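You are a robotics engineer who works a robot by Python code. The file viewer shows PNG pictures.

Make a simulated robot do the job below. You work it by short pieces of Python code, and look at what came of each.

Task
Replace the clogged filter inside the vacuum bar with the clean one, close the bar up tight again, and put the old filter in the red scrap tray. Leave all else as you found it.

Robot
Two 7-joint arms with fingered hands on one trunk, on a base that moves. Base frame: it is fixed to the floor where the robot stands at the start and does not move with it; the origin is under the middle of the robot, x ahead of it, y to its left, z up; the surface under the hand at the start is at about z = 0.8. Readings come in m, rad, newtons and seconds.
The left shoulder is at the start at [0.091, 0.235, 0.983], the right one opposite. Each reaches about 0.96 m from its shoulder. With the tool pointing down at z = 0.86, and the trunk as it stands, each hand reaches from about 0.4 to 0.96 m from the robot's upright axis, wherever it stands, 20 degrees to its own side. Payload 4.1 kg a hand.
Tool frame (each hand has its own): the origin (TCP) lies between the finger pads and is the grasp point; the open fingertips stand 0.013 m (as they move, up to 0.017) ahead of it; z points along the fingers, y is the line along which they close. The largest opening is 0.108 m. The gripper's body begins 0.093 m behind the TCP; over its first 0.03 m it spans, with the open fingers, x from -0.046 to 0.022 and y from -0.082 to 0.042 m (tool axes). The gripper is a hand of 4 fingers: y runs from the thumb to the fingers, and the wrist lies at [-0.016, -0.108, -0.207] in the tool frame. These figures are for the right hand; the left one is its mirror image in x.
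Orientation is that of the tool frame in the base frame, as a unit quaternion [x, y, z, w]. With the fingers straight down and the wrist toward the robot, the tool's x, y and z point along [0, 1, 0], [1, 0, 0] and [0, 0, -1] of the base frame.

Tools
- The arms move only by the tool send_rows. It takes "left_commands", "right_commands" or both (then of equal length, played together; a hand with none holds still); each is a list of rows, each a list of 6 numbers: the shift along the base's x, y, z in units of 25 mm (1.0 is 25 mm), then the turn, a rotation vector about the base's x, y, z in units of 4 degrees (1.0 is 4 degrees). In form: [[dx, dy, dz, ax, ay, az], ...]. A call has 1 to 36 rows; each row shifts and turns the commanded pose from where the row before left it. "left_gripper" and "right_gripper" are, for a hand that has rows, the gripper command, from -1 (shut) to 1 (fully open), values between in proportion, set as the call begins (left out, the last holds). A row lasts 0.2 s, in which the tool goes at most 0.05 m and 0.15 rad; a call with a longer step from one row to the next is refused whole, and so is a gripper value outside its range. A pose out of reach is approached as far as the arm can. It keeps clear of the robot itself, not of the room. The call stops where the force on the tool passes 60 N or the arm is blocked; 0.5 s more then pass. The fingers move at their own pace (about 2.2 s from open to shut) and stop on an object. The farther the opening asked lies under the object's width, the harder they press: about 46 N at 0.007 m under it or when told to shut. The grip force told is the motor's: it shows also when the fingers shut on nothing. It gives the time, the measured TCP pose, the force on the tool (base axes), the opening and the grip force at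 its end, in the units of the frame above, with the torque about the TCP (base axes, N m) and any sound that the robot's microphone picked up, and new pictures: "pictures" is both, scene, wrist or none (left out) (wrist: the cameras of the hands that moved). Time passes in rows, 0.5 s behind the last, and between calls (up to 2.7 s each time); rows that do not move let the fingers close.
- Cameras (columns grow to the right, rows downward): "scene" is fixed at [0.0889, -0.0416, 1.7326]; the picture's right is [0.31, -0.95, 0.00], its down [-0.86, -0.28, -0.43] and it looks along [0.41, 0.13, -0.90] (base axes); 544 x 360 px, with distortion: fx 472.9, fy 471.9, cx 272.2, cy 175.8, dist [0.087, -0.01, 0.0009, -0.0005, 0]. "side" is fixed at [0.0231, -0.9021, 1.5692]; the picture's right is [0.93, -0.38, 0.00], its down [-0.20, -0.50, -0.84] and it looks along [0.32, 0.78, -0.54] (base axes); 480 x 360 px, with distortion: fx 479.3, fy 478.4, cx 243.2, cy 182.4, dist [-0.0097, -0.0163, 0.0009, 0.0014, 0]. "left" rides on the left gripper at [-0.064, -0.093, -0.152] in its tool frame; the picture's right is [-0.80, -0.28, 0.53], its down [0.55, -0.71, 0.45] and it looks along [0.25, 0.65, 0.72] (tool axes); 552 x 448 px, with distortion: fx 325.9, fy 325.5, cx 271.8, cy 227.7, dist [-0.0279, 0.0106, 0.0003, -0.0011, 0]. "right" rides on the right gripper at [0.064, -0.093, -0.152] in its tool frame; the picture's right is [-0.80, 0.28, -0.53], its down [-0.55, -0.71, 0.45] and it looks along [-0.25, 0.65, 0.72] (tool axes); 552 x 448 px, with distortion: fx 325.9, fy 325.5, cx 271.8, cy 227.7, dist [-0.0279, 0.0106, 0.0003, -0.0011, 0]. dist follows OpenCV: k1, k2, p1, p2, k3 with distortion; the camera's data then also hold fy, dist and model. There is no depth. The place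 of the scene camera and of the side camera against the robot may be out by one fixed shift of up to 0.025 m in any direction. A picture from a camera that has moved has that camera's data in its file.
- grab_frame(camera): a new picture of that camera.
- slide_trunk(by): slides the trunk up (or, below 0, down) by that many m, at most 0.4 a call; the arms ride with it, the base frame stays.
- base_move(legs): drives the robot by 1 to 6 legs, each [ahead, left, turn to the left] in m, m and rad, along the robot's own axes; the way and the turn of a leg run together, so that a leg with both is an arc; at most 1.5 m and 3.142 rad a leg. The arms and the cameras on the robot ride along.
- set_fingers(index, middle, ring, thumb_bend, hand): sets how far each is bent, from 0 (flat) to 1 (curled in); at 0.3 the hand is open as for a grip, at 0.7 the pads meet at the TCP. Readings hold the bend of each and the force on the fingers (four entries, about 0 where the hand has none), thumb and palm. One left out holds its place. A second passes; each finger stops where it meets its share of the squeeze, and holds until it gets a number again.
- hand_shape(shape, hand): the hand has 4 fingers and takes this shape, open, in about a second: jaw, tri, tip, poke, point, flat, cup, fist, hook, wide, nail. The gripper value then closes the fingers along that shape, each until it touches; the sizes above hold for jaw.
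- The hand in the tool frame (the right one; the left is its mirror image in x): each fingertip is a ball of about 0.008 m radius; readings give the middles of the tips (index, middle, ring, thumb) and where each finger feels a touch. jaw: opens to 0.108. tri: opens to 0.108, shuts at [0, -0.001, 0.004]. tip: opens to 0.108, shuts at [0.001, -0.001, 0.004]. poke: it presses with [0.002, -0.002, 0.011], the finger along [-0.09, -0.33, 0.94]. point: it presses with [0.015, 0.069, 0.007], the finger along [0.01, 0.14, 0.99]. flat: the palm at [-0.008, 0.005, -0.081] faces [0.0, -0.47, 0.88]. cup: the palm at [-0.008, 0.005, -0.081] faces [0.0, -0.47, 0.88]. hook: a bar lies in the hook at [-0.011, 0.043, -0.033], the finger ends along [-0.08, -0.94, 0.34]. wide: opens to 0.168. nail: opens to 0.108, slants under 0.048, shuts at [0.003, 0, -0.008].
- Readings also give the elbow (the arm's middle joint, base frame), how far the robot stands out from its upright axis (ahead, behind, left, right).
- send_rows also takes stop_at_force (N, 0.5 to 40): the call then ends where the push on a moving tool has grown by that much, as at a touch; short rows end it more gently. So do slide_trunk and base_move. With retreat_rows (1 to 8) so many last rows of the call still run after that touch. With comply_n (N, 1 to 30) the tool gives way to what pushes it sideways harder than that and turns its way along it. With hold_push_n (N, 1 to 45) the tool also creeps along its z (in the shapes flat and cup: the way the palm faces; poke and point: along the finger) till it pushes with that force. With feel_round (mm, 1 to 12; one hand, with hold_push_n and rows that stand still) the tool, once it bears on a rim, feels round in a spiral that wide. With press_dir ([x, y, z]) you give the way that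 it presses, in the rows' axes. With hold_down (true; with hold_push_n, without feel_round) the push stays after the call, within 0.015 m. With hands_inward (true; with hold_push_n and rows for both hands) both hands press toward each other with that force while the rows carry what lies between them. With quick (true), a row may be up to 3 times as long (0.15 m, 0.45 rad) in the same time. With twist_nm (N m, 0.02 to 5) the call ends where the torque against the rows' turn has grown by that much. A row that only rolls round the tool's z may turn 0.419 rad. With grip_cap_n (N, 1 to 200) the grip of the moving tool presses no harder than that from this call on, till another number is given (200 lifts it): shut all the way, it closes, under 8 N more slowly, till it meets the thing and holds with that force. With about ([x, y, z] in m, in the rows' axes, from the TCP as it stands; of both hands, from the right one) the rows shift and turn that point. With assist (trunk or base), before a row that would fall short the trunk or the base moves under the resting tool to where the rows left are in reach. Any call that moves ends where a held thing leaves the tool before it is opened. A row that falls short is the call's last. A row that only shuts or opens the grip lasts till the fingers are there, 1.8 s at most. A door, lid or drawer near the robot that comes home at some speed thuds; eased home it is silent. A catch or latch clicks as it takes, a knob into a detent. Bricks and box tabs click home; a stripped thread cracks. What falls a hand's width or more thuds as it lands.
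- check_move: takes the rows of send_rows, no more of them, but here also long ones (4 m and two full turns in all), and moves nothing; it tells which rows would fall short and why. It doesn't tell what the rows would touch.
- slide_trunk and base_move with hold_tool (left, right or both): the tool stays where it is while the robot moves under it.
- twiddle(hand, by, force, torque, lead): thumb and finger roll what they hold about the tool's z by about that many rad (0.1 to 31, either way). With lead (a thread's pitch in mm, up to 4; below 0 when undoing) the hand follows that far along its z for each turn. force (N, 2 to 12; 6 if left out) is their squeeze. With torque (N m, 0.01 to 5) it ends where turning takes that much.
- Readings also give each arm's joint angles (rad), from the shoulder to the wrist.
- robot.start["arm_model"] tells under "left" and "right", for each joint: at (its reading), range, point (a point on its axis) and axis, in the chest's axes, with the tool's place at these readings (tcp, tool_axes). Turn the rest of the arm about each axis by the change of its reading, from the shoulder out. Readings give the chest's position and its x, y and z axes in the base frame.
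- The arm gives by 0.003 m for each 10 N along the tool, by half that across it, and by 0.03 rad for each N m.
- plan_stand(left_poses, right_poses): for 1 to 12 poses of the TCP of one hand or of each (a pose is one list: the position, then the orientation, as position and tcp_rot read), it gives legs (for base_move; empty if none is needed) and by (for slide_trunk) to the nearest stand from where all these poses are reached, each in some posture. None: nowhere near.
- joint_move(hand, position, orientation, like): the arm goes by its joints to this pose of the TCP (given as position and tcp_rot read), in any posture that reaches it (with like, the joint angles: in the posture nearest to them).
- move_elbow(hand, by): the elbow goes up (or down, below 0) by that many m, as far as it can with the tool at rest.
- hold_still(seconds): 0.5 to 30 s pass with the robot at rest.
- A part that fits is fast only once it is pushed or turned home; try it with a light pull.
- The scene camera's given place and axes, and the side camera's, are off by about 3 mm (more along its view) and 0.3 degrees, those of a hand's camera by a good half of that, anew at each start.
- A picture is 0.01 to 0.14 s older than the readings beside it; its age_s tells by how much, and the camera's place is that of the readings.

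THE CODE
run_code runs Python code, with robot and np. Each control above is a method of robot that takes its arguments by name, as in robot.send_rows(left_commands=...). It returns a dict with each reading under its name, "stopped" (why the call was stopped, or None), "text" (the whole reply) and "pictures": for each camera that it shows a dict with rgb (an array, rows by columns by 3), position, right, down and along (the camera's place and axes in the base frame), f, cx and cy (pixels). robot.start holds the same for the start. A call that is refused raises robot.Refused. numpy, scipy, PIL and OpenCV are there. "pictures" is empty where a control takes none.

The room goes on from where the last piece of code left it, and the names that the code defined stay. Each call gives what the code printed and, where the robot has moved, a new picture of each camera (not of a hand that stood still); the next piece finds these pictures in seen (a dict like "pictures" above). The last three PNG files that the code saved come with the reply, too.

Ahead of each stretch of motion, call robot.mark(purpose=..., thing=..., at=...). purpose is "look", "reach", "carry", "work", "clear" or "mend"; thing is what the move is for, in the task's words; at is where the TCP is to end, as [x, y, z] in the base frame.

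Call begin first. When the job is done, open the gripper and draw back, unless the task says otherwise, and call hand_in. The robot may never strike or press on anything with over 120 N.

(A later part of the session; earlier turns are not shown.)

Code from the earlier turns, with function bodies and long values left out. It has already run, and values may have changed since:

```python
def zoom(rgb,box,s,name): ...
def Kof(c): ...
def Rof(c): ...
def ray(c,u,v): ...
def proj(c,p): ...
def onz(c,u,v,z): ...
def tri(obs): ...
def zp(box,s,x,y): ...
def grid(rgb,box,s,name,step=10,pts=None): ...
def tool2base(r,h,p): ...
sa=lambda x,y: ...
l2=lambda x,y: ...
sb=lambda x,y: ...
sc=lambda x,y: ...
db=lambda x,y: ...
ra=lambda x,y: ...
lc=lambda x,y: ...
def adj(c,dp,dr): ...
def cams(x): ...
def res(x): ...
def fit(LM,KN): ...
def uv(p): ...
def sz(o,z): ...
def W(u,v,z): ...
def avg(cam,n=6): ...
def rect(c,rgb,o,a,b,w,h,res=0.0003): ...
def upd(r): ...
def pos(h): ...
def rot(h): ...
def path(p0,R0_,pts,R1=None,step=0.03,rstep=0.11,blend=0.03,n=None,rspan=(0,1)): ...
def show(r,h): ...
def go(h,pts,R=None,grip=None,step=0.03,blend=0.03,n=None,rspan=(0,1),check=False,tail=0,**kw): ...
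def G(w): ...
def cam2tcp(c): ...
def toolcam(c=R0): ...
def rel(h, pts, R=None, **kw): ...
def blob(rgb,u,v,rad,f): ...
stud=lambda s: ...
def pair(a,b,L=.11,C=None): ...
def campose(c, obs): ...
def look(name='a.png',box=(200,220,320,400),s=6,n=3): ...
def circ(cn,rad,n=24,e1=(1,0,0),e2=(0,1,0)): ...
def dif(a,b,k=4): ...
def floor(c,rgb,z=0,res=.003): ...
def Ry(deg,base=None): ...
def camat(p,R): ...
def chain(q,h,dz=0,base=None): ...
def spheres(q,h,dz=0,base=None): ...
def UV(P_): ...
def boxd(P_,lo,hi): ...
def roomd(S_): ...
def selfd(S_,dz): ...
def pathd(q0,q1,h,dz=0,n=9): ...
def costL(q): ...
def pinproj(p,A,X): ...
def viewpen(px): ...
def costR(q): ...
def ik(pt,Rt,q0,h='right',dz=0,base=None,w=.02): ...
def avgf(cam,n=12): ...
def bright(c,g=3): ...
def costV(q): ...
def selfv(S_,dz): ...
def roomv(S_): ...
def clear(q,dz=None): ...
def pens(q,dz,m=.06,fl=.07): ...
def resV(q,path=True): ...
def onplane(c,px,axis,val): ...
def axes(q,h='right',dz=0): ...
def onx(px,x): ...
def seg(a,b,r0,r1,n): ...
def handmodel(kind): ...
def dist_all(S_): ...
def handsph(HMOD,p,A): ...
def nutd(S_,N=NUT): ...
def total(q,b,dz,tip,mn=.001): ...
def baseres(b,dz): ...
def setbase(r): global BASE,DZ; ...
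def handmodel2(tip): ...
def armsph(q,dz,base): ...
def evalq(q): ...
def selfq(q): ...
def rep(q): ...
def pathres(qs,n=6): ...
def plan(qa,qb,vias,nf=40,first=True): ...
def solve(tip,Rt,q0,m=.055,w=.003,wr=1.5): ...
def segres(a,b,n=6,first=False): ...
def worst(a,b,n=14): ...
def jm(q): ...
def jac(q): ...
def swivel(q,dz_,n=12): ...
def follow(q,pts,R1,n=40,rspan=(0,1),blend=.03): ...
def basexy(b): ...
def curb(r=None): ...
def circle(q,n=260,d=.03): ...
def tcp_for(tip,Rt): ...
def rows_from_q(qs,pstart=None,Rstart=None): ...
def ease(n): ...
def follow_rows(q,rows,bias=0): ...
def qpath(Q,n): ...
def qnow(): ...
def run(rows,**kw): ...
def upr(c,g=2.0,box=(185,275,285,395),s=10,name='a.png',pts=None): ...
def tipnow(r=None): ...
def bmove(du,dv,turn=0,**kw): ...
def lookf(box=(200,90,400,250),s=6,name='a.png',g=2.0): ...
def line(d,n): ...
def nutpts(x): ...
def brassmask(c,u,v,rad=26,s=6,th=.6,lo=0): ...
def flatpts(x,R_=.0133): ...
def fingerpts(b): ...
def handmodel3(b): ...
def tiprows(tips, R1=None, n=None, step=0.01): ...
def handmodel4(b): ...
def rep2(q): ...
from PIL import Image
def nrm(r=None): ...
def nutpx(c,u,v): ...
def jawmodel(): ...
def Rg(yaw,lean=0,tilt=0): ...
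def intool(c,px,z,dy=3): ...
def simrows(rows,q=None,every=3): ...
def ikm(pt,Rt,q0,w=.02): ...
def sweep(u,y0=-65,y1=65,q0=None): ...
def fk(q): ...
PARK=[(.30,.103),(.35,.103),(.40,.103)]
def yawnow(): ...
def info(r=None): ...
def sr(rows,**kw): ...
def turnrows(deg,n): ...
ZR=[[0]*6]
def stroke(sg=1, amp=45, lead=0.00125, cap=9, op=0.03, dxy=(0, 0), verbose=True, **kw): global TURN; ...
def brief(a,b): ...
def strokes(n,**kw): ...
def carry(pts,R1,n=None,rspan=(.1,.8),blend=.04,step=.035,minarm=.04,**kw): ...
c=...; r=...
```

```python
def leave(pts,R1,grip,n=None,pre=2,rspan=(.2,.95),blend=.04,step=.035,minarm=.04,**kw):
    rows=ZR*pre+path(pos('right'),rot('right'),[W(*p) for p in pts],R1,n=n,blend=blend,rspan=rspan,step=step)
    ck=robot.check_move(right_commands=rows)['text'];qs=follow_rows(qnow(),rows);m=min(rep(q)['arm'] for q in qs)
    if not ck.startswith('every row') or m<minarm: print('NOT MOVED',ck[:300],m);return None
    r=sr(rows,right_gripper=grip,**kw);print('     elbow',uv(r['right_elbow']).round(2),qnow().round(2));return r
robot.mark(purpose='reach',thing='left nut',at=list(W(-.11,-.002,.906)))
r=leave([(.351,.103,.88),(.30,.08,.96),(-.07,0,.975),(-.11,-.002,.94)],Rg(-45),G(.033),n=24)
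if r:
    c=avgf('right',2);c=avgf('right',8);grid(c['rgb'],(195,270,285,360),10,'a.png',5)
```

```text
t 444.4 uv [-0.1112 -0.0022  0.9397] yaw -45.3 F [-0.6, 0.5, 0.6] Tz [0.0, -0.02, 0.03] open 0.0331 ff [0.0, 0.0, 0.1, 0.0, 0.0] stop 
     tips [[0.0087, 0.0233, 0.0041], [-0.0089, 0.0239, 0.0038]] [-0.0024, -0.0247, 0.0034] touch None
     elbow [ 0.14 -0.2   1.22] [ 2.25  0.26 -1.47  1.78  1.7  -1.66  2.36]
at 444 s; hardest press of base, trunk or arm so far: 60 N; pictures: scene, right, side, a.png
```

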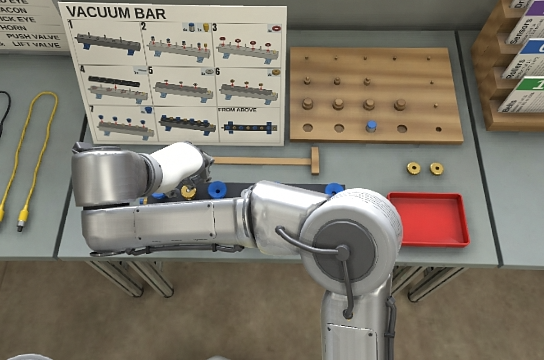

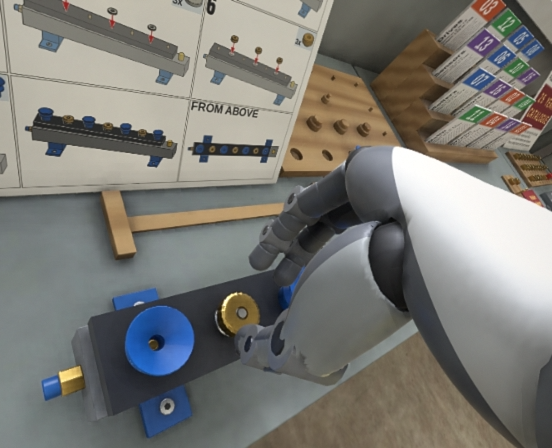

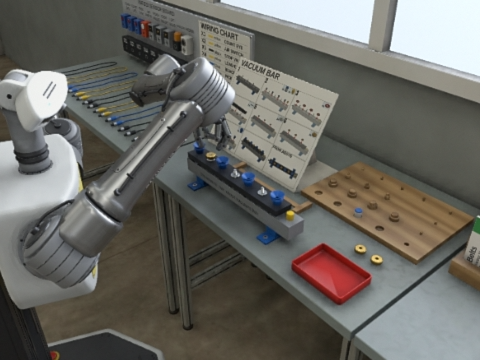

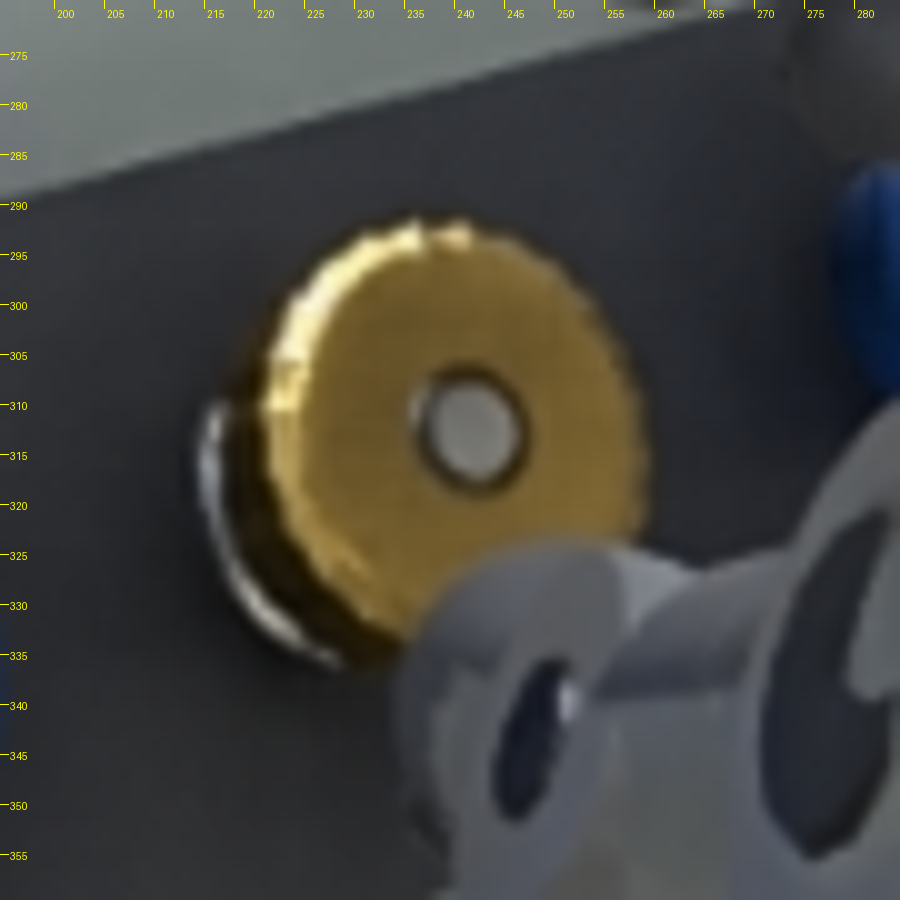

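```python
t,P_,cp=intool(c,(241.8,312.6),.907);print(t,P_,cp)
d=rot('right').apply([t[0],t[1],0])+[-.0004,0,-.0338]
r=sr(path(pos('right'),rot('right'),[pos('right')+d],None,n=6),stop_at_force=5)
if r['stopped'] is None and max(r['right_finger forces'])<1:
    robot.mark(purpose='work',thing='undo the left nut',at=list(pos('right')))
    r=sr(ZR,right_gripper=-1,grip_cap_n=25)
    r=sr(turnrows(15,10),twist_nm=.12)
    c=avgf('right',2);c=avgf('right',6);grid(c['rgb'],(225,255,305,335),11,'a.png',10)
```

```text
[-0.0014  0.0001  0.0323] [-0.109  -0.0012  0.907 ] [-0.1101 -0.0001  0.9393]
t 446.5 uv [-0.1093 -0.0034  0.9051] yaw -45.3 F [-0.4, 0.4, 0.3] Tz [0.04, -0.01, 0.01] open 0.0331 ff [0.0, 0.0, 0.0, 0.1, 0.1] stop 
     tips [[0.0087, 0.0233, 0.0041], [-0.0089, 0.0239, 0.0038]] [-0.0024, -0.0247, 0.0034] touch None
t 447.6 uv [-0.1094 -0.0035  0.9049] yaw -45.2 F [-1.0, 0.4, 0.4] Tz [0.01, 0.0, 0.0] open 0.0206 ff [6.9, 6.7, 0.1, 0.0, 13.7] stop 
     tips [[0.0087, 0.0155, 0.0044], [-0.0097, 0.017, 0.0041]] [-0.0006, -0.0184, 0.0028] touch [[0.0071, 0.011, 0.0038], [-0.0068, 0.0133, 0.0039], None, [-0.0007, -0.0138, 0.0033]]
t 450.1 uv [-0.1096 -0.003   0.9058] yaw -30.2 F [-2.5, 2.2, -0.6] Tz [0.01, 0.0, -0.05] open 0.0174 ff [11.0, 12.0, 0.1, 0.0, 24.3] stop 
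     tips [[0.0098, 0.0162, 0.0051], [-0.0084, 0.016, 0.0038]] [-0.0006, -0.0184, 0.0028] touch [[0.0074, 0.0118, 0.0043], [-0.0079, 0.0118, 0.0045], None, [-0.0009, -0.0126, 0.004]]
at 450 s; hardest press of base, trunk or arm so far: 60 N; pictures: scene, right, side, a.png
```

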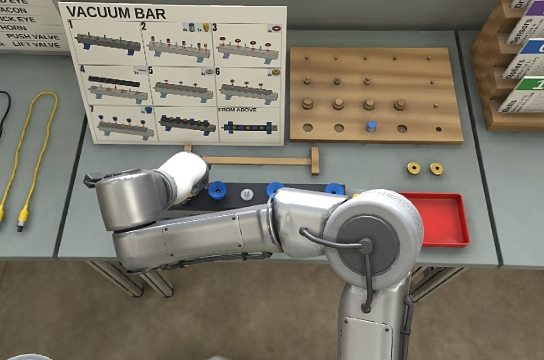

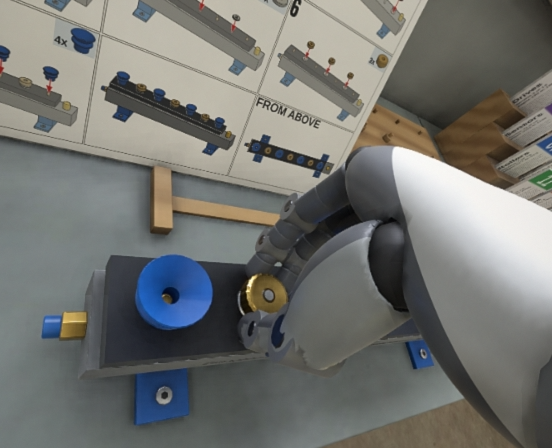

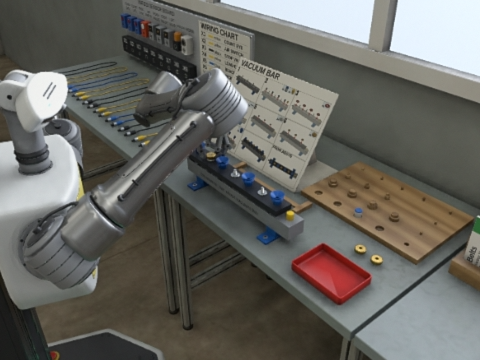

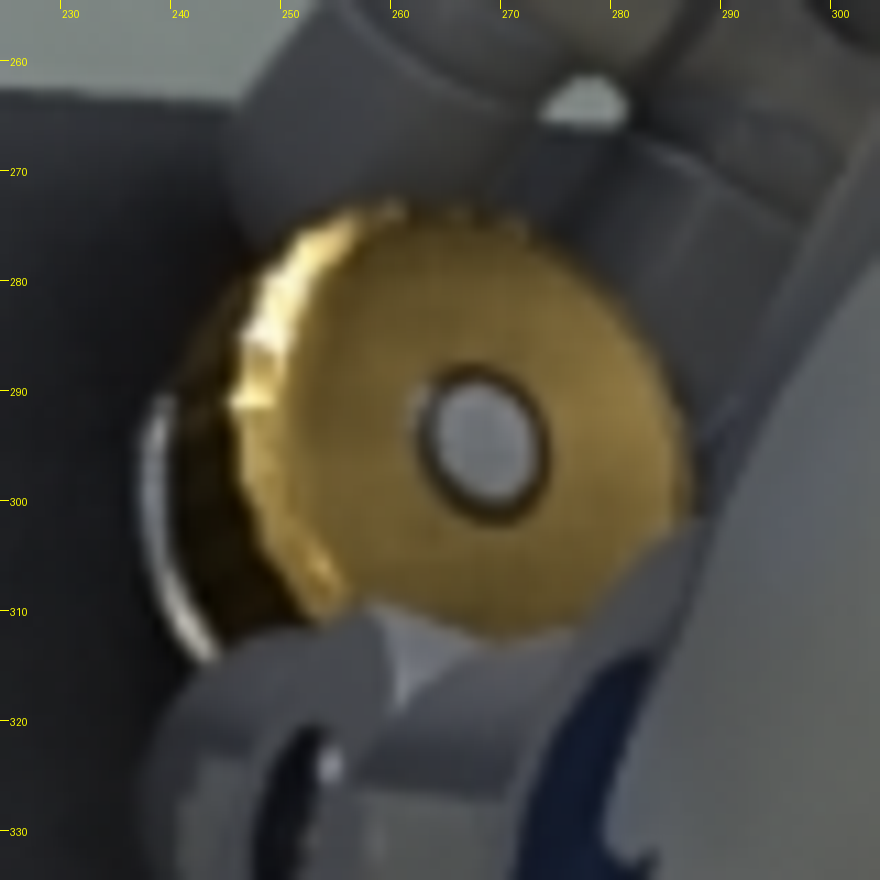

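```python
r=sr(turnrows(45-(-30),6),grip_cap_n=9);TURN=90.;YC=[45.]
strokes(8)
c=avgf('right',2);c=avgf('right',6);grid(c['rgb'],(225,255,305,335),11,'a.png',10)
```

```text
t 452.5 uv [-0.1093 -0.0031  0.9071] yaw 44.8 F [-2.1, 0.9, -1.8] Tz [-0.02, 0.03, -0.03] open 0.0199 ff [4.2, 4.4, 0.0, 0.0, 8.4] stop 
     tips [[0.0092, 0.0175, 0.0041], [-0.0092, 0.0176, 0.004]] [-0.0015, -0.0187, 0.0037] touch [[0.0067, 0.0122, 0.004], [-0.0058, 0.0129, 0.0035], None, [-0.0008, -0.0126, 0.0024]]
180 open: [0.1, 0.2, -0.1] 0.0 0.029 | grip: [-0.1096 -0.0027  0.9068] [0.6, -2.9, -0.3] -0.01 0.0209 [0.0041, 0.0046, None, 0.0037] None
270 open: [0.3, 0.2, -0.1] 0.1 0.0308 | grip: [-0.1087 -0.0033  0.9069] [0.5, 1.4, -0.5] -0.02 0.022 [0.0035, 0.0036, None, 0.0025] None
360 open: [-0.1, 0.5, 1.0] 0.1 0.0305 | grip: [-0.1092 -0.0027  0.9064] [-1.0, 0.3, 1.8] -0.06 0.021 [0.0053, 0.0038, None, 0.0035] None
450 open: [0.9, -0.8, -0.5] 0.1 0.0303 | grip: [-0.1095 -0.0032  0.9081] [-0.8, 0.7, 0.0] -0.03 0.0208 [0.0042, 0.0039, None, 0.0028] None
540 open: [1.0, 0.8, -0.2] 0.1 0.0291 | grip: [-0.1098 -0.0046  0.9076] [3.5, 0.7, 0.8] -0.05 0.0208 [0.0051, 0.0043, None, 0.0025] None
630 open: [0.5, 0.1, 0.3] 0.1 0.0288 | grip: [-0.1092 -0.0021  0.9095] [1.7, -0.2, 0.9] -0.04 0.0203 [0.0043, 0.0034, None, 0.003] None
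720 open: [0.2, 0.2, 0.3] 0.1 0.0291 | grip: [-0.1087 -0.0022  0.9088] [0.1, 1.3, 1.1] -0.01 0.0189 [0.0049, 0.004, None, 0.0036] None
810 open: [-0.4, 0.0, -0.8] 0.0 0.0296 | grip: [-0.1082 -0.0042  0.9095] [1.5, -2.2, 1.9] -0.03 0.0191 [0.0042, 0.0041, None, 0.0031] None
at 497 s; hardest press of base, trunk or arm so far: 60 N; pictures: scene, right, side, a.png
```

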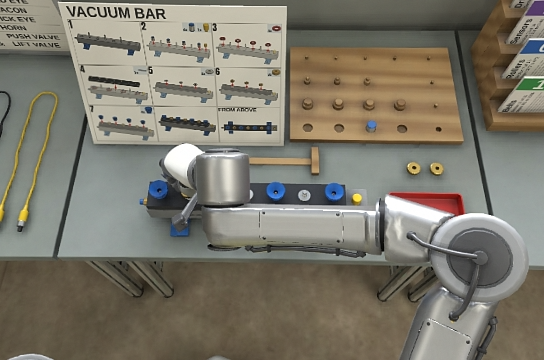

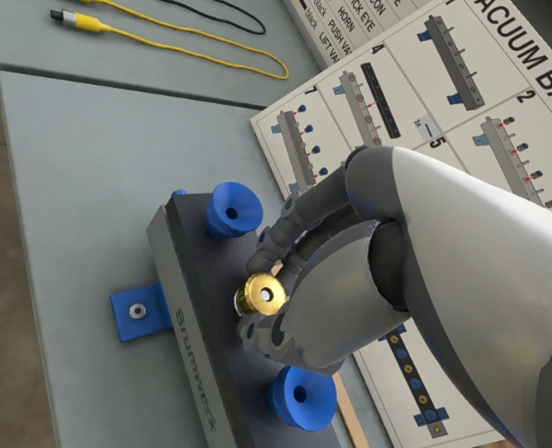

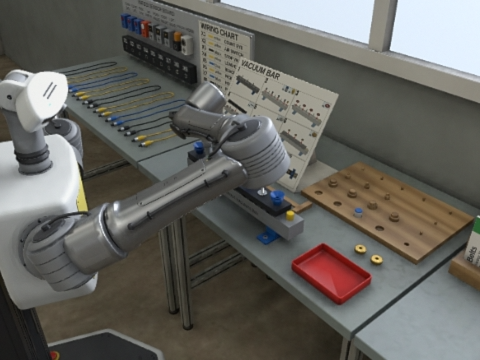

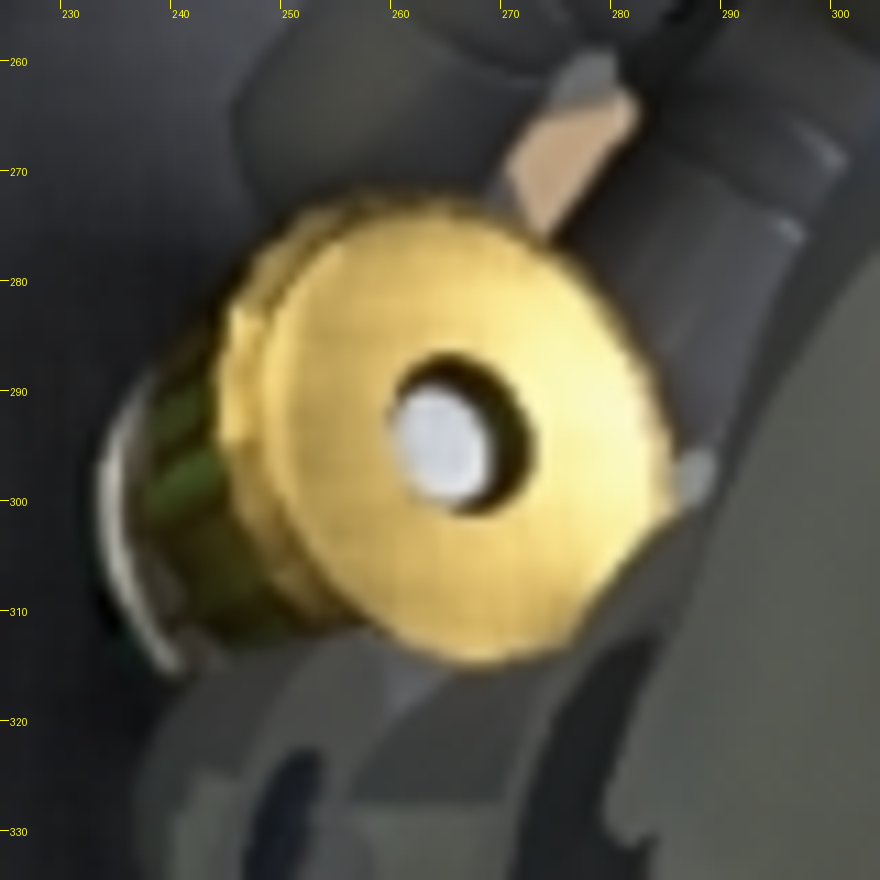

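```python
if strokes(8):
    r=sr(line((0,0,.014),10),stop_at_force=3)
c=avgf('right',2);c=avgf('right',6);grid(c['rgb'],(215,255,305,345),10,'a.png',10)
```

```text
900 open: [-1.1, 0.3, -1.1] 0.1 0.0296 | grip: [-0.1096 -0.0037  0.9095] [0.5, -1.7, 0.5] -0.05 0.0202 [0.0032, 0.0044, None, 0.0031] None
990 open: [-0.7, 0.1, -0.2] 0.1 0.0302 | grip: [-0.11   -0.0035  0.91  ] [1.5, -0.4, 0.6] -0.02 0.0189 [0.0043, 0.0043, None, 0.0033] None
1080 open: [-0.2, -0.7, 0.5] 0.1 0.0273 | grip: [-0.11   -0.0021  0.9106] [0.1, -1.8, 0.6] 0.0 0.0185 [0.0044, 0.0041, None, 0.0033] None
1170 open: [1.3, -0.9, 0.4] 0.1 0.0278 | grip: [-0.1098 -0.0021  0.9103] [3.9, -0.7, -0.1] -0.03 0.017 [0.0054, 0.0045, None, 0.0027] None
1260 open: [-0.3, 0.0, -0.5] 0.1 0.0311 | grip: [-0.1099 -0.0035  0.9104] [0.3, 1.4, 2.6] -0.03 0.0211 [0.0036, 0.004, None, 0.0028] None
1350 open: [-0.2, 0.4, -0.2] 0.1 0.0304 | grip: [-0.1096 -0.0033  0.9099] [-0.4, 0.1, 0.1] -0.05 0.0213 [0.004, 0.0045, None, 0.0034] None
1440 open: [0.1, -0.4, 0.0] 0.1 0.0305 | grip: [-0.1084 -0.0026  0.9114] [1.4, -1.1, 2.3] -0.01 0.0216 [0.0042, 0.004, None, 0.0029] None
1530 open: [0.2, -0.1, 0.3] 0.1 0.0308 | grip: [-0.1093 -0.0018  0.9116] [1.2, 0.9, 1.1] 0.0 0.0208 [0.0046, 0.0043, None, 0.0032] None
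t 543.3 uv [-0.1088 -0.0039  0.9263] yaw 44.7 F [-0.4, -0.8, -0.8] Tz [0.02, -0.03, 0.0] open 0.0217 ff [4.7, 1.7, 0.0, 0.0, 5.1] stop 
     tips [[0.0091, 0.016, 0.0042], [-0.0101, 0.0164, 0.0043]] [-0.0008, -0.0207, 0.003] touch [[0.0066, 0.0107, 0.0043], [-0.0064, 0.0113, 0.0041], None, [-0.0009, -0.0141, 0.0034]]
at 543 s; hardest press of base, trunk or arm so far: 60 N; pictures: scene, right, side, a.png
```

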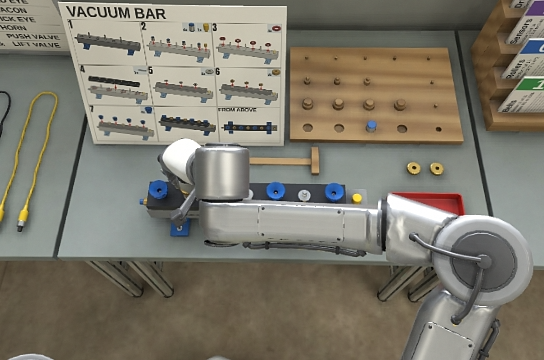

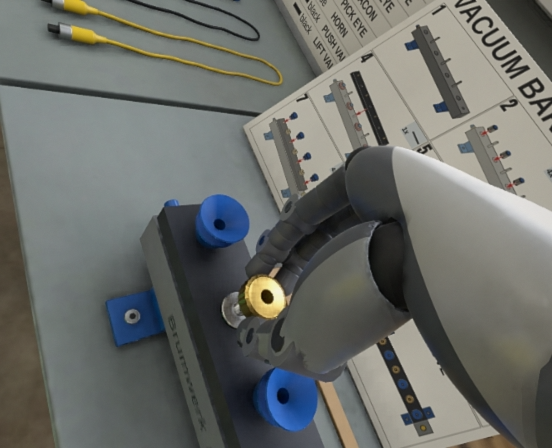

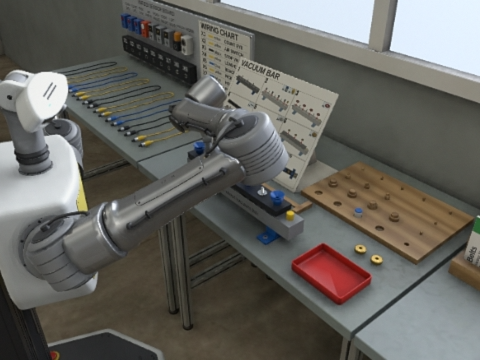

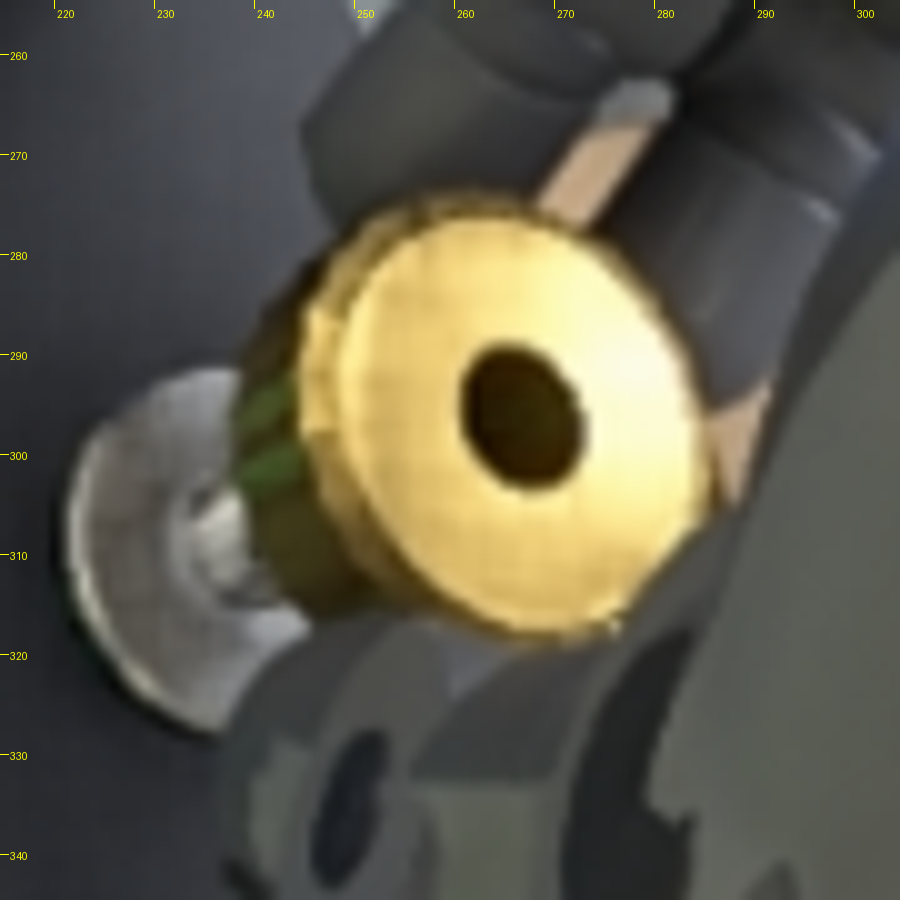

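```python
robot.mark(purpose='carry',thing='left nut',at=list(W(*PARK[0],.814)))
r=sr(line((0,0,.02),3),right_gripper=-1,grip_cap_n=9)
if r['right_finger forces'][4]>5.5 and min(r['right_finger forces'][:2])>1.5:
    r=carry([(-.105,.005,.965),(.05,.07,.97),(.28,.10,.94),(*PARK[0],.86),(*PARK[0],.822)],Rg(0),n=22)
    if r and not r['stopped']:
        r=sr(line((0,0,-.011),6),stop_at_force=2)
c=avgf('right',2);c=avgf('right',6);grid(c['rgb'],(215,255,305,345),10,'a.png',10)
```

```text
t 544.4 uv [-0.1078 -0.0013  0.9435] yaw 44.7 F [0.5, 0.0, -0.6] Tz [0.02, 0.01, 0.0] open 0.0217 ff [4.5, 1.7, 0.0, 0.0, 5.1] stop 
     tips [[0.0091, 0.016, 0.0042], [-0.0101, 0.0164, 0.0043]] [-0.0008, -0.0207, 0.003] touch [[0.007, 0.0108, 0.0039], [-0.0061, 0.011, 0.0037], None, [-0.0014, -0.014, 0.0032]]
at 544 s; hardest press of base, trunk or arm so far: 60 N; pictures: scene, right, side, a.png
```

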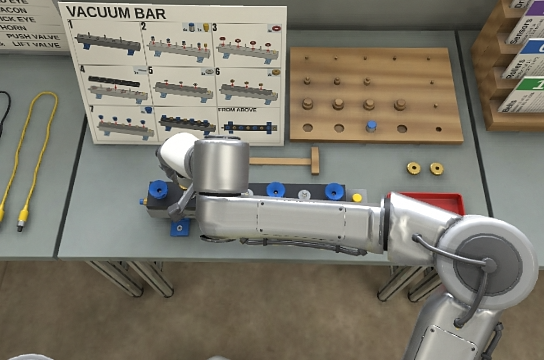

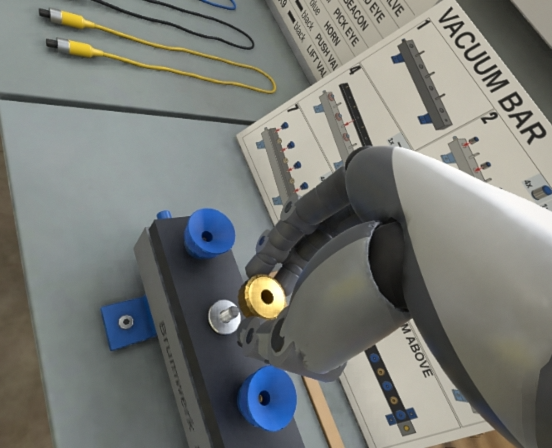

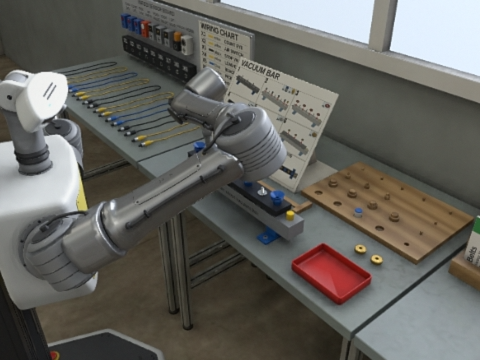

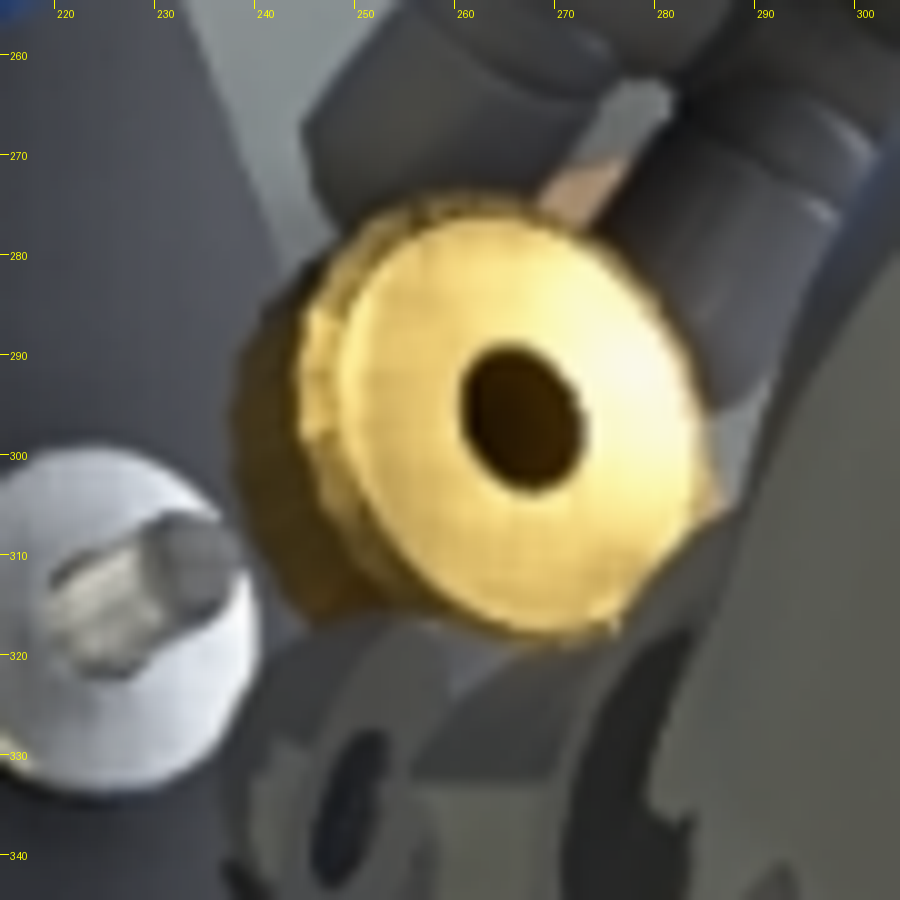

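```python
r=carry([(-.10,.01,.965),(.05,.07,.97),(.28,.10,.94),(*PARK[0],.86),(*PARK[0],.822)],Rg(0),n=22)
if r and not r['stopped']:
    r=sr(line((0,0,-.011),6),stop_at_force=2)
c=avgf('right',2);c=avgf('right',6);grid(c['rgb'],(215,255,305,345),10,'a.png',10)
```

```text
t 549.3 uv [0.2986 0.1007 0.8243] yaw 0.0 F [-0.5, -0.6, -1.0] Tz [0.04, 0.04, 0.0] open 0.0216 ff [4.4, 1.7, 0.0, 0.0, 5.1] stop 
     tips [[0.0091, 0.016, 0.0042], [-0.0101, 0.0164, 0.0043]] [-0.0008, -0.0207, 0.003] touch [[0.0075, 0.0109, 0.0045], [-0.0049, 0.0112, 0.0042], None, [-0.0014, -0.014, 0.0031]]
     elbow [ 0.47 -0.31  1.09] [ 1.67  1.08 -1.66  1.88  1.2  -0.84  1.03]
t 551.0 uv [0.2972 0.0997 0.8138] yaw 0.0 F [-0.1, 0.1, -0.8] Tz [0.0, -0.02, 0.0] open 0.0216 ff [4.3, 1.6, 0.1, 0.1, 4.8] stop 
     tips [[0.0091, 0.016, 0.0042], [-0.0101, 0.0164, 0.0043]] [-0.0008, -0.0207, 0.003] touch [[0.007, 0.0118, 0.0042], [-0.0063, 0.0111, 0.004], None, [-0.0011, -0.0146, 0.0031]]
at 551 s; hardest press of base, trunk or arm so far: 60 N; pictures: scene, right, side, a.png
```

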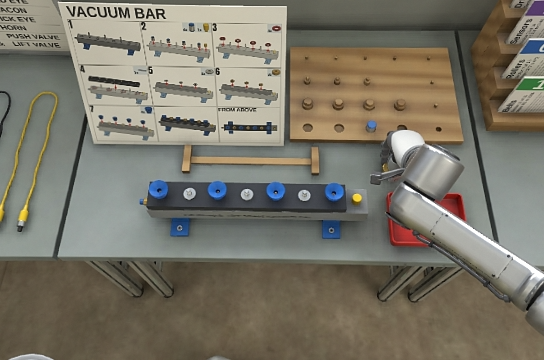

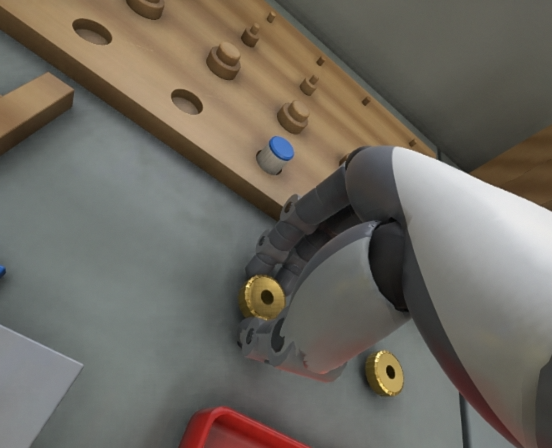

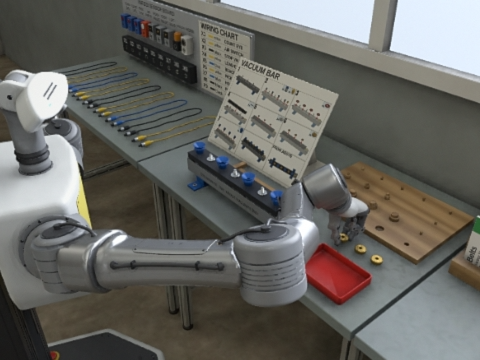

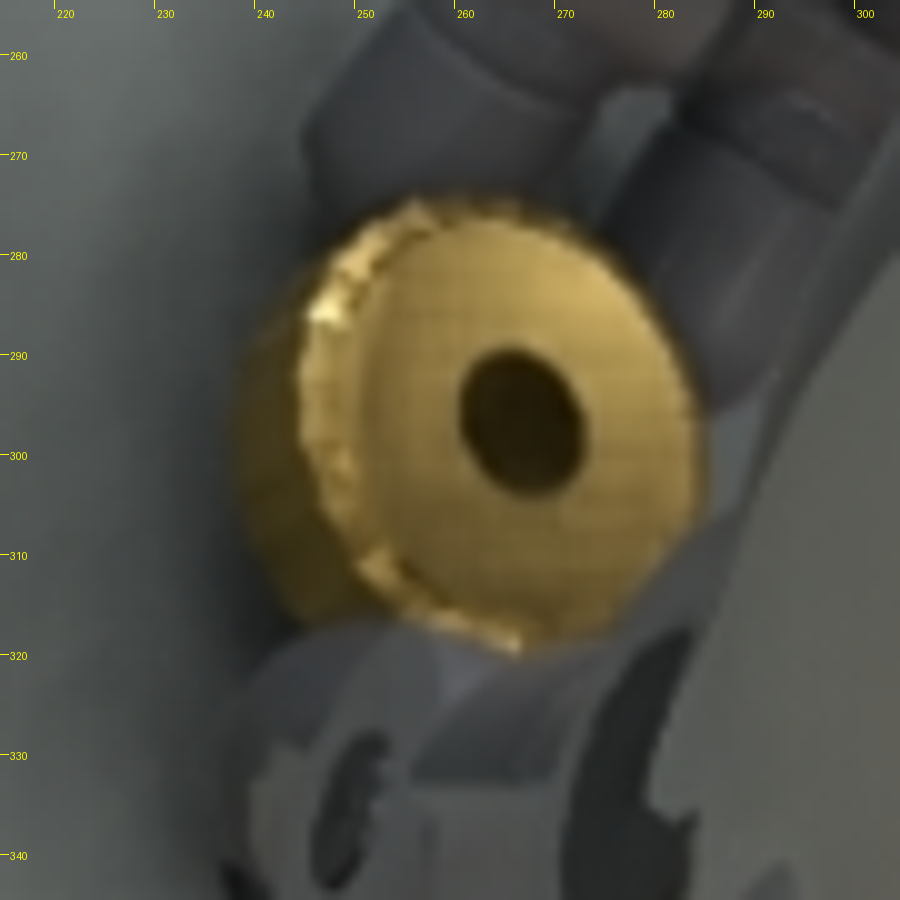

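```python
robot.mark(purpose='reach',thing='cover of the vacuum bar',at=list(W(0,-.003,.886)))
p0=uv(pos('right'))
r=leave([(p0[0],p0[1],.88),(.26,.08,.96),(.04,0,.975),(0,-.003,.94)],Rg(0),G(.034),n=20)
if r and not r['stopped']:
    r=upd(robot.hand_shape(shape='jaw',hand='right'));info(r)
    c=avgf('right',2);c=avgf('right',10);C_COV=c
    Image.fromarray(np.clip(c['rgb'],0,255).astype(np.uint8)).resize((1104,896),Image.LANCZOS).save('b.png')
    cs=avgf('scene',8);S_NUTSOFF=cs;grid(cs['rgb'],(130,130,470,260),3.5,'a.png',20)
```

```text
t 556.6 uv [-0.0002 -0.0018  0.9393] yaw 0.0 F [-0.1, -0.1, 0.0] Tz [-0.01, 0.01, 0.05] open 0.034 ff [0.1, 0.0, 0.0, 0.1, 0.1] stop 
     tips [[0.0092, 0.0247, 0.0049], [-0.0105, 0.0243, 0.0035]] [-0.0016, -0.0254, 0.0031] touch None
     elbow [ 0.33 -0.24  1.2 ] [ 2.07  0.73 -1.52  2.18  1.34 -1.2   1.67]
t 557.5 uv [-0.0001 -0.0017  0.9395] yaw 0.0 F [0.5, 0.1, -0.1] Tz [0.0, 0.02, 0.01] open 0.1058 ff [0.1, 0.1, 0.0, 0.1, 0.0] stop 
     tips [[0.0094, 0.0608, 0.0043], [-0.0101, 0.0613, 0.0035]] [-0.0076, -0.0612, 0.0015] touch None
Traceback (most recent call last):
  File "code142", line 8, in <module>
    cs=avgf('scene',8);S_NUTSOFF=cs;grid(cs['rgb'],(130,130,470,260),3.5,'a.png',20)
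                                    ~~~~^^^^^^^^^^^^^^^^^^^^^^^^^^^^^^^^^^^^^^^^^^^^
  File "code4", line 4, in grid
    im=Image.fromarray(rgb).crop(box); im=im.resize((im.width*s,im.height*s),Image.BICUBIC)
                                          ~~~~~~~~~^^^^^^^^^^^^^^^^^^^^^^^^^^^^^^^^^^^^^^^^
TypeError: 'float' object cannot be interpreted as an integer
at 558 s; hardest press of base, trunk or arm so far: 60 N; pictures: scene, right, side, b.png
```

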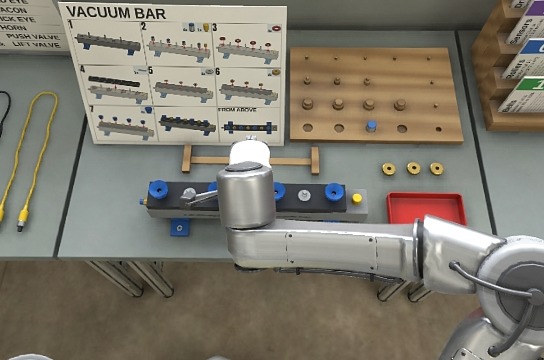

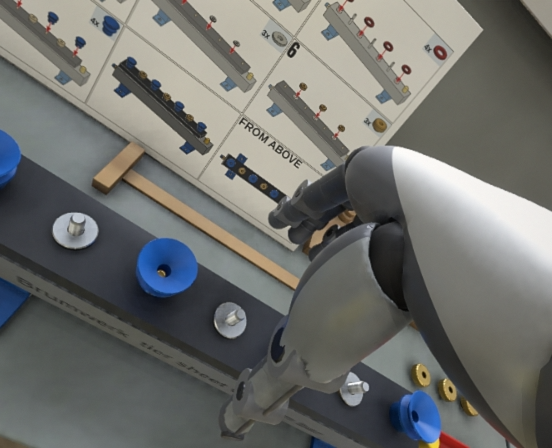

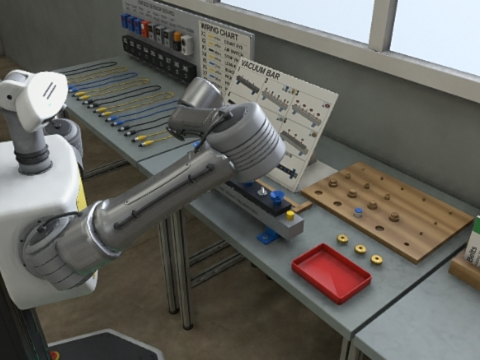

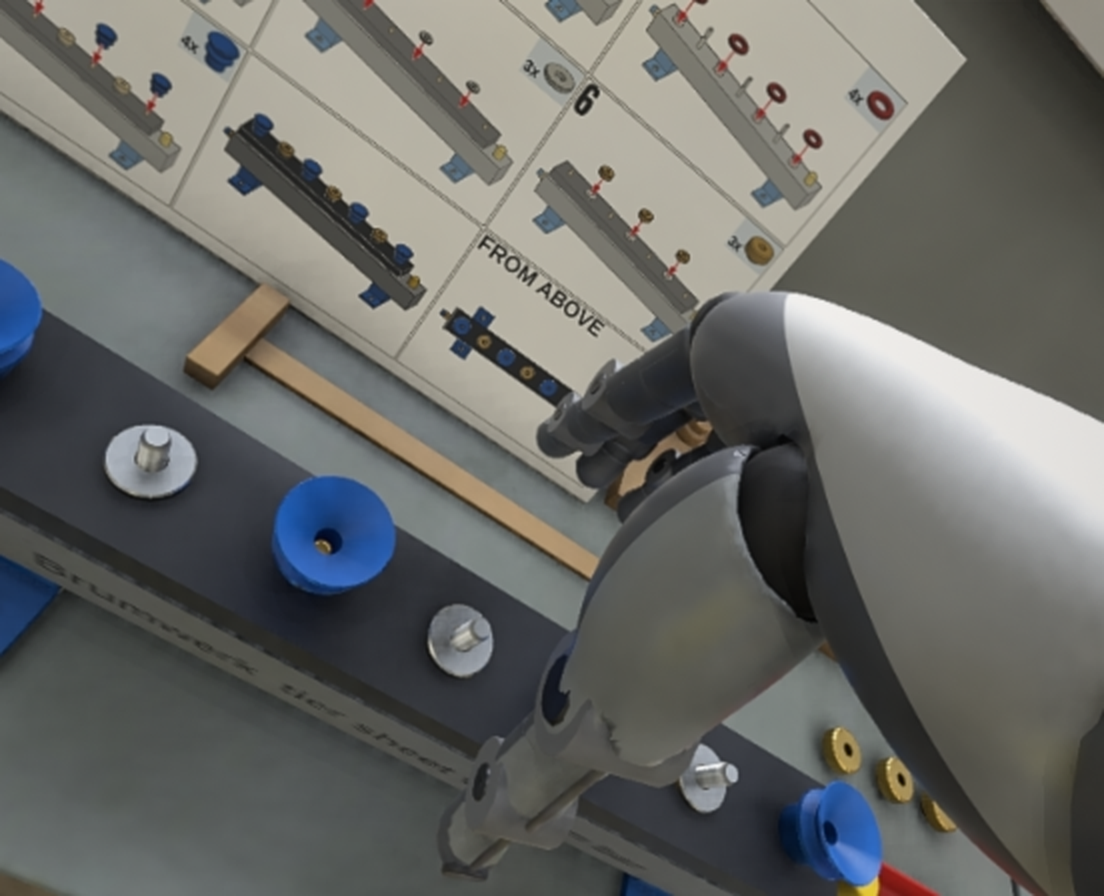

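```python
def P2(px,z,cc=None): return uv(onz(cc or c,px[0],px[1]-3,z)).round(4)
print('sheet foot',[P2(p,z) for z in(.801,.82) for p in[(296,251.5),(0,59)]])
print('crossbar',[P2(p,.819) for p in[(131,141.5),(145,148.5),(108,186.5),(93,179)]])
print('crossbar foot',P2((106.5,194),.801),P2((92,187),.801))
print('rail',[P2(p,.806) for p in[(130,168),(123,179),(299,279),(294,289)]])
print('studs',[P2(p,.907) for p in[(77.5,218),(239.5,314.5),(365,386.5)]])
print('washers',[P2(p,.892) for p in[(75.5,230),(230.5,320),(352,389)]])
print('cover back',[P2(p,.89) for p in[(20,153),(286,315),(395,385)]])
grid(c['rgb'],(0,180,260,440),4,'a.png',20,np.vstack([proj(c,[W(u,v,z) for u in(-.13,-.08,-.03,0)for v,z in[(-.029,.89),(-.029,.874),(.023,.89)]])+[0,3]]))
grid(cs['rgb'],(130,130,470,260),3,'b.png',20)
```

```text
sheet foot [array([0.0755, 0.1624, 0.801 ]), array([-0.2901,  0.1517,  0.801 ]), array([0.0663, 0.1456, 0.82  ]), array([-0.2754,  0.1356,  0.82  ])]
crossbar [array([-0.1471,  0.1432,  0.819 ]), array([-0.1328,  0.146 ,  0.819 ]), array([-0.1324,  0.0828,  0.819 ]), array([-0.1459,  0.081 ,  0.819 ])]
crossbar foot [-0.1331  0.0865  0.801 ] [-0.1467  0.0846  0.801 ]
rail [array([-0.1331,  0.1242,  0.806 ]), array([-0.1306,  0.108 ,  0.806 ]), array([0.0877, 0.1248, 0.806 ]), array([0.0851, 0.1088, 0.806 ])]
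studs [array([-0.1104, -0.0026,  0.907 ]), array([-0.0004, -0.0028,  0.907 ]), array([ 0.1104, -0.0018,  0.907 ])]
washers [array([-0.1102, -0.0024,  0.892 ]), array([ 0.0004, -0.0021,  0.892 ]), array([ 0.112 , -0.0015,  0.892 ])]
cover back [array([-0.1644,  0.0231,  0.89  ]), array([0.0406, 0.0247, 0.89  ]), array([0.1601, 0.022 , 0.89  ])]
at 558 s; hardest press of base, trunk or arm so far: 60 N; pictures: a.png, b.png
```

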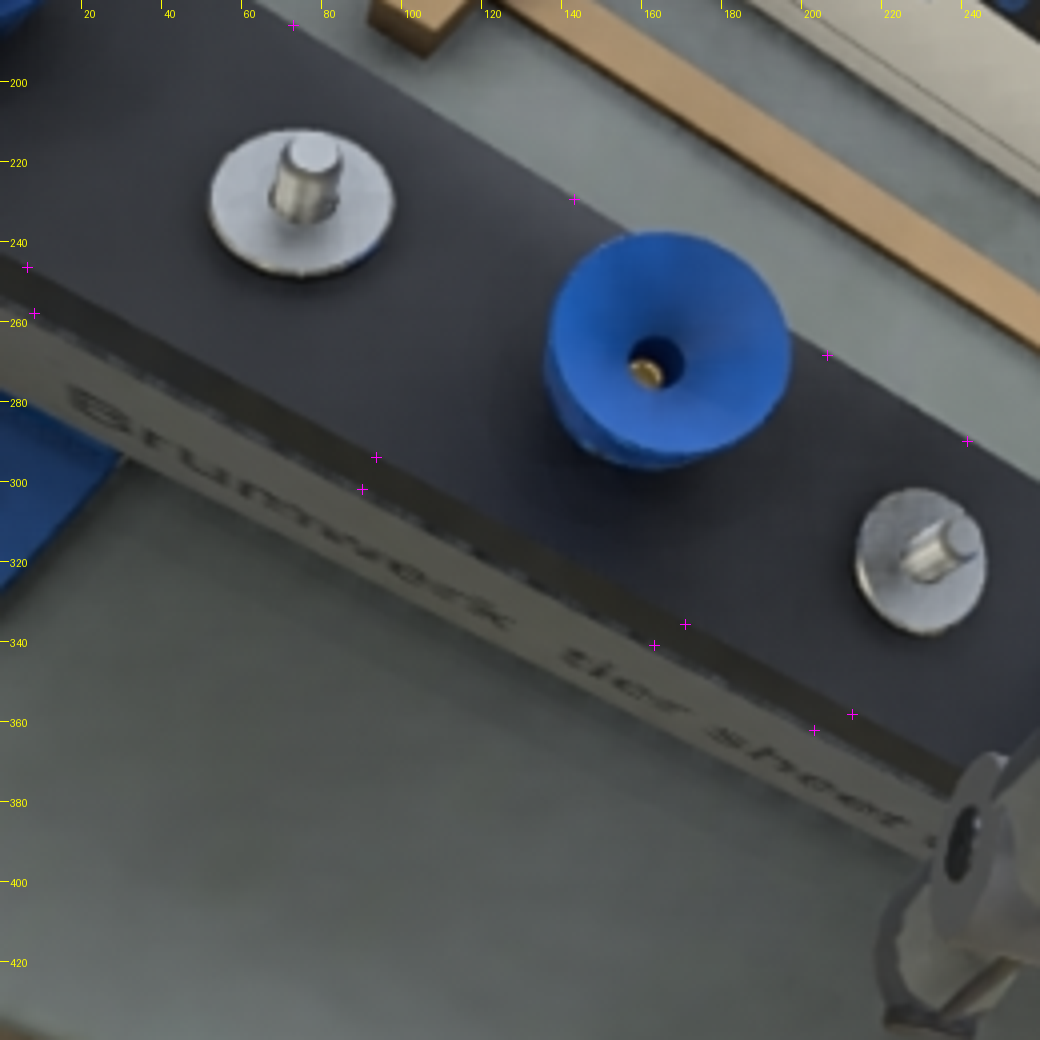

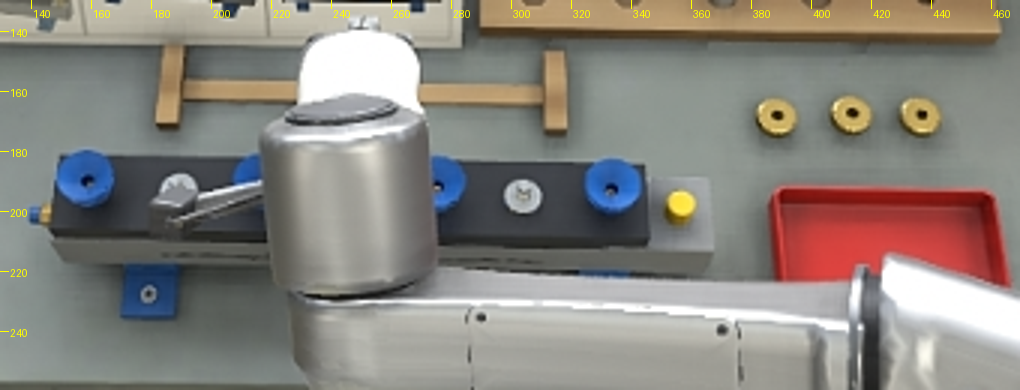

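```python
cp=uv(cam2tcp(C_COV)[0]);print(cp)
d=W(-.003,-.0025,.8858)-W(*((cp+uv(pos('right')))/2))
r=sr(path(pos('right'),rot('right'),[pos('right')+d],None,n=7),right_gripper=G(.072),stop_at_force=5)
if not r['stopped']:
    r=sr(ZR*7,right_gripper=-1,grip_cap_n=30)
    print(r['right_fingertips'],r.get('right_mean force'),[uv(tool2base(r,'right',t)).round(4) for t in r['right_touch'] if t])
    c=avgf('right',2);c=avgf('right',10);C_G0=c;R_G0=r
    Image.fromarray(np.clip(c['rgb'],0,255).astype(np.uint8)).resize((1104,896),Image.LANCZOS).save('b.png')
```

```text
[-0.0009 -0.0009  0.9392]
t 560.1 uv [-0.0011 -0.0038  0.8869] yaw 0.0 F [-0.3, 0.8, 0.3] Tz [-0.02, -0.01, 0.01] open 0.0726 ff [0.1, 0.0, 0.0, 0.1, 0.1] stop 
     tips [[0.0078, 0.0443, 0.0042], [-0.0101, 0.0447, 0.0045]] [-0.0052, -0.043, 0.0029] touch None
t 562.8 uv [-0.0026 -0.004   0.8862] yaw 0.1 F [1.9, 0.1, -0.1] Tz [0.0, 0.07, 0.03] open 0.0419 ff [16.0, 9.7, 4.1, 0.1, 28.3] stop 
     tips [[0.0095, 0.031, 0.0034], [-0.0096, 0.0318, 0.0037]] [-0.003, -0.0315, 0.0033] touch [[0.0093, 0.0268, 0.004], [-0.01, 0.027, 0.0038], [-0.028, 0.0274, 0.0005], [-0.0029, -0.025, 0.003]]
[[0.0095, 0.031, 0.0034], [-0.0096, 0.0318, 0.0037], [-0.0282, 0.0321, -0.0001], [-0.003, -0.0315, 0.0033]] [0.87, 0.01, -0.06] [array([-0.0119,  0.0228,  0.8822]), array([0.0074, 0.023 , 0.8824]), array([0.0254, 0.0235, 0.8856]), array([ 0.0004, -0.029 ,  0.8832])]
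at 563 s; hardest press of base, trunk or arm so far: 60 N; pictures: scene, right, side, b.png
```

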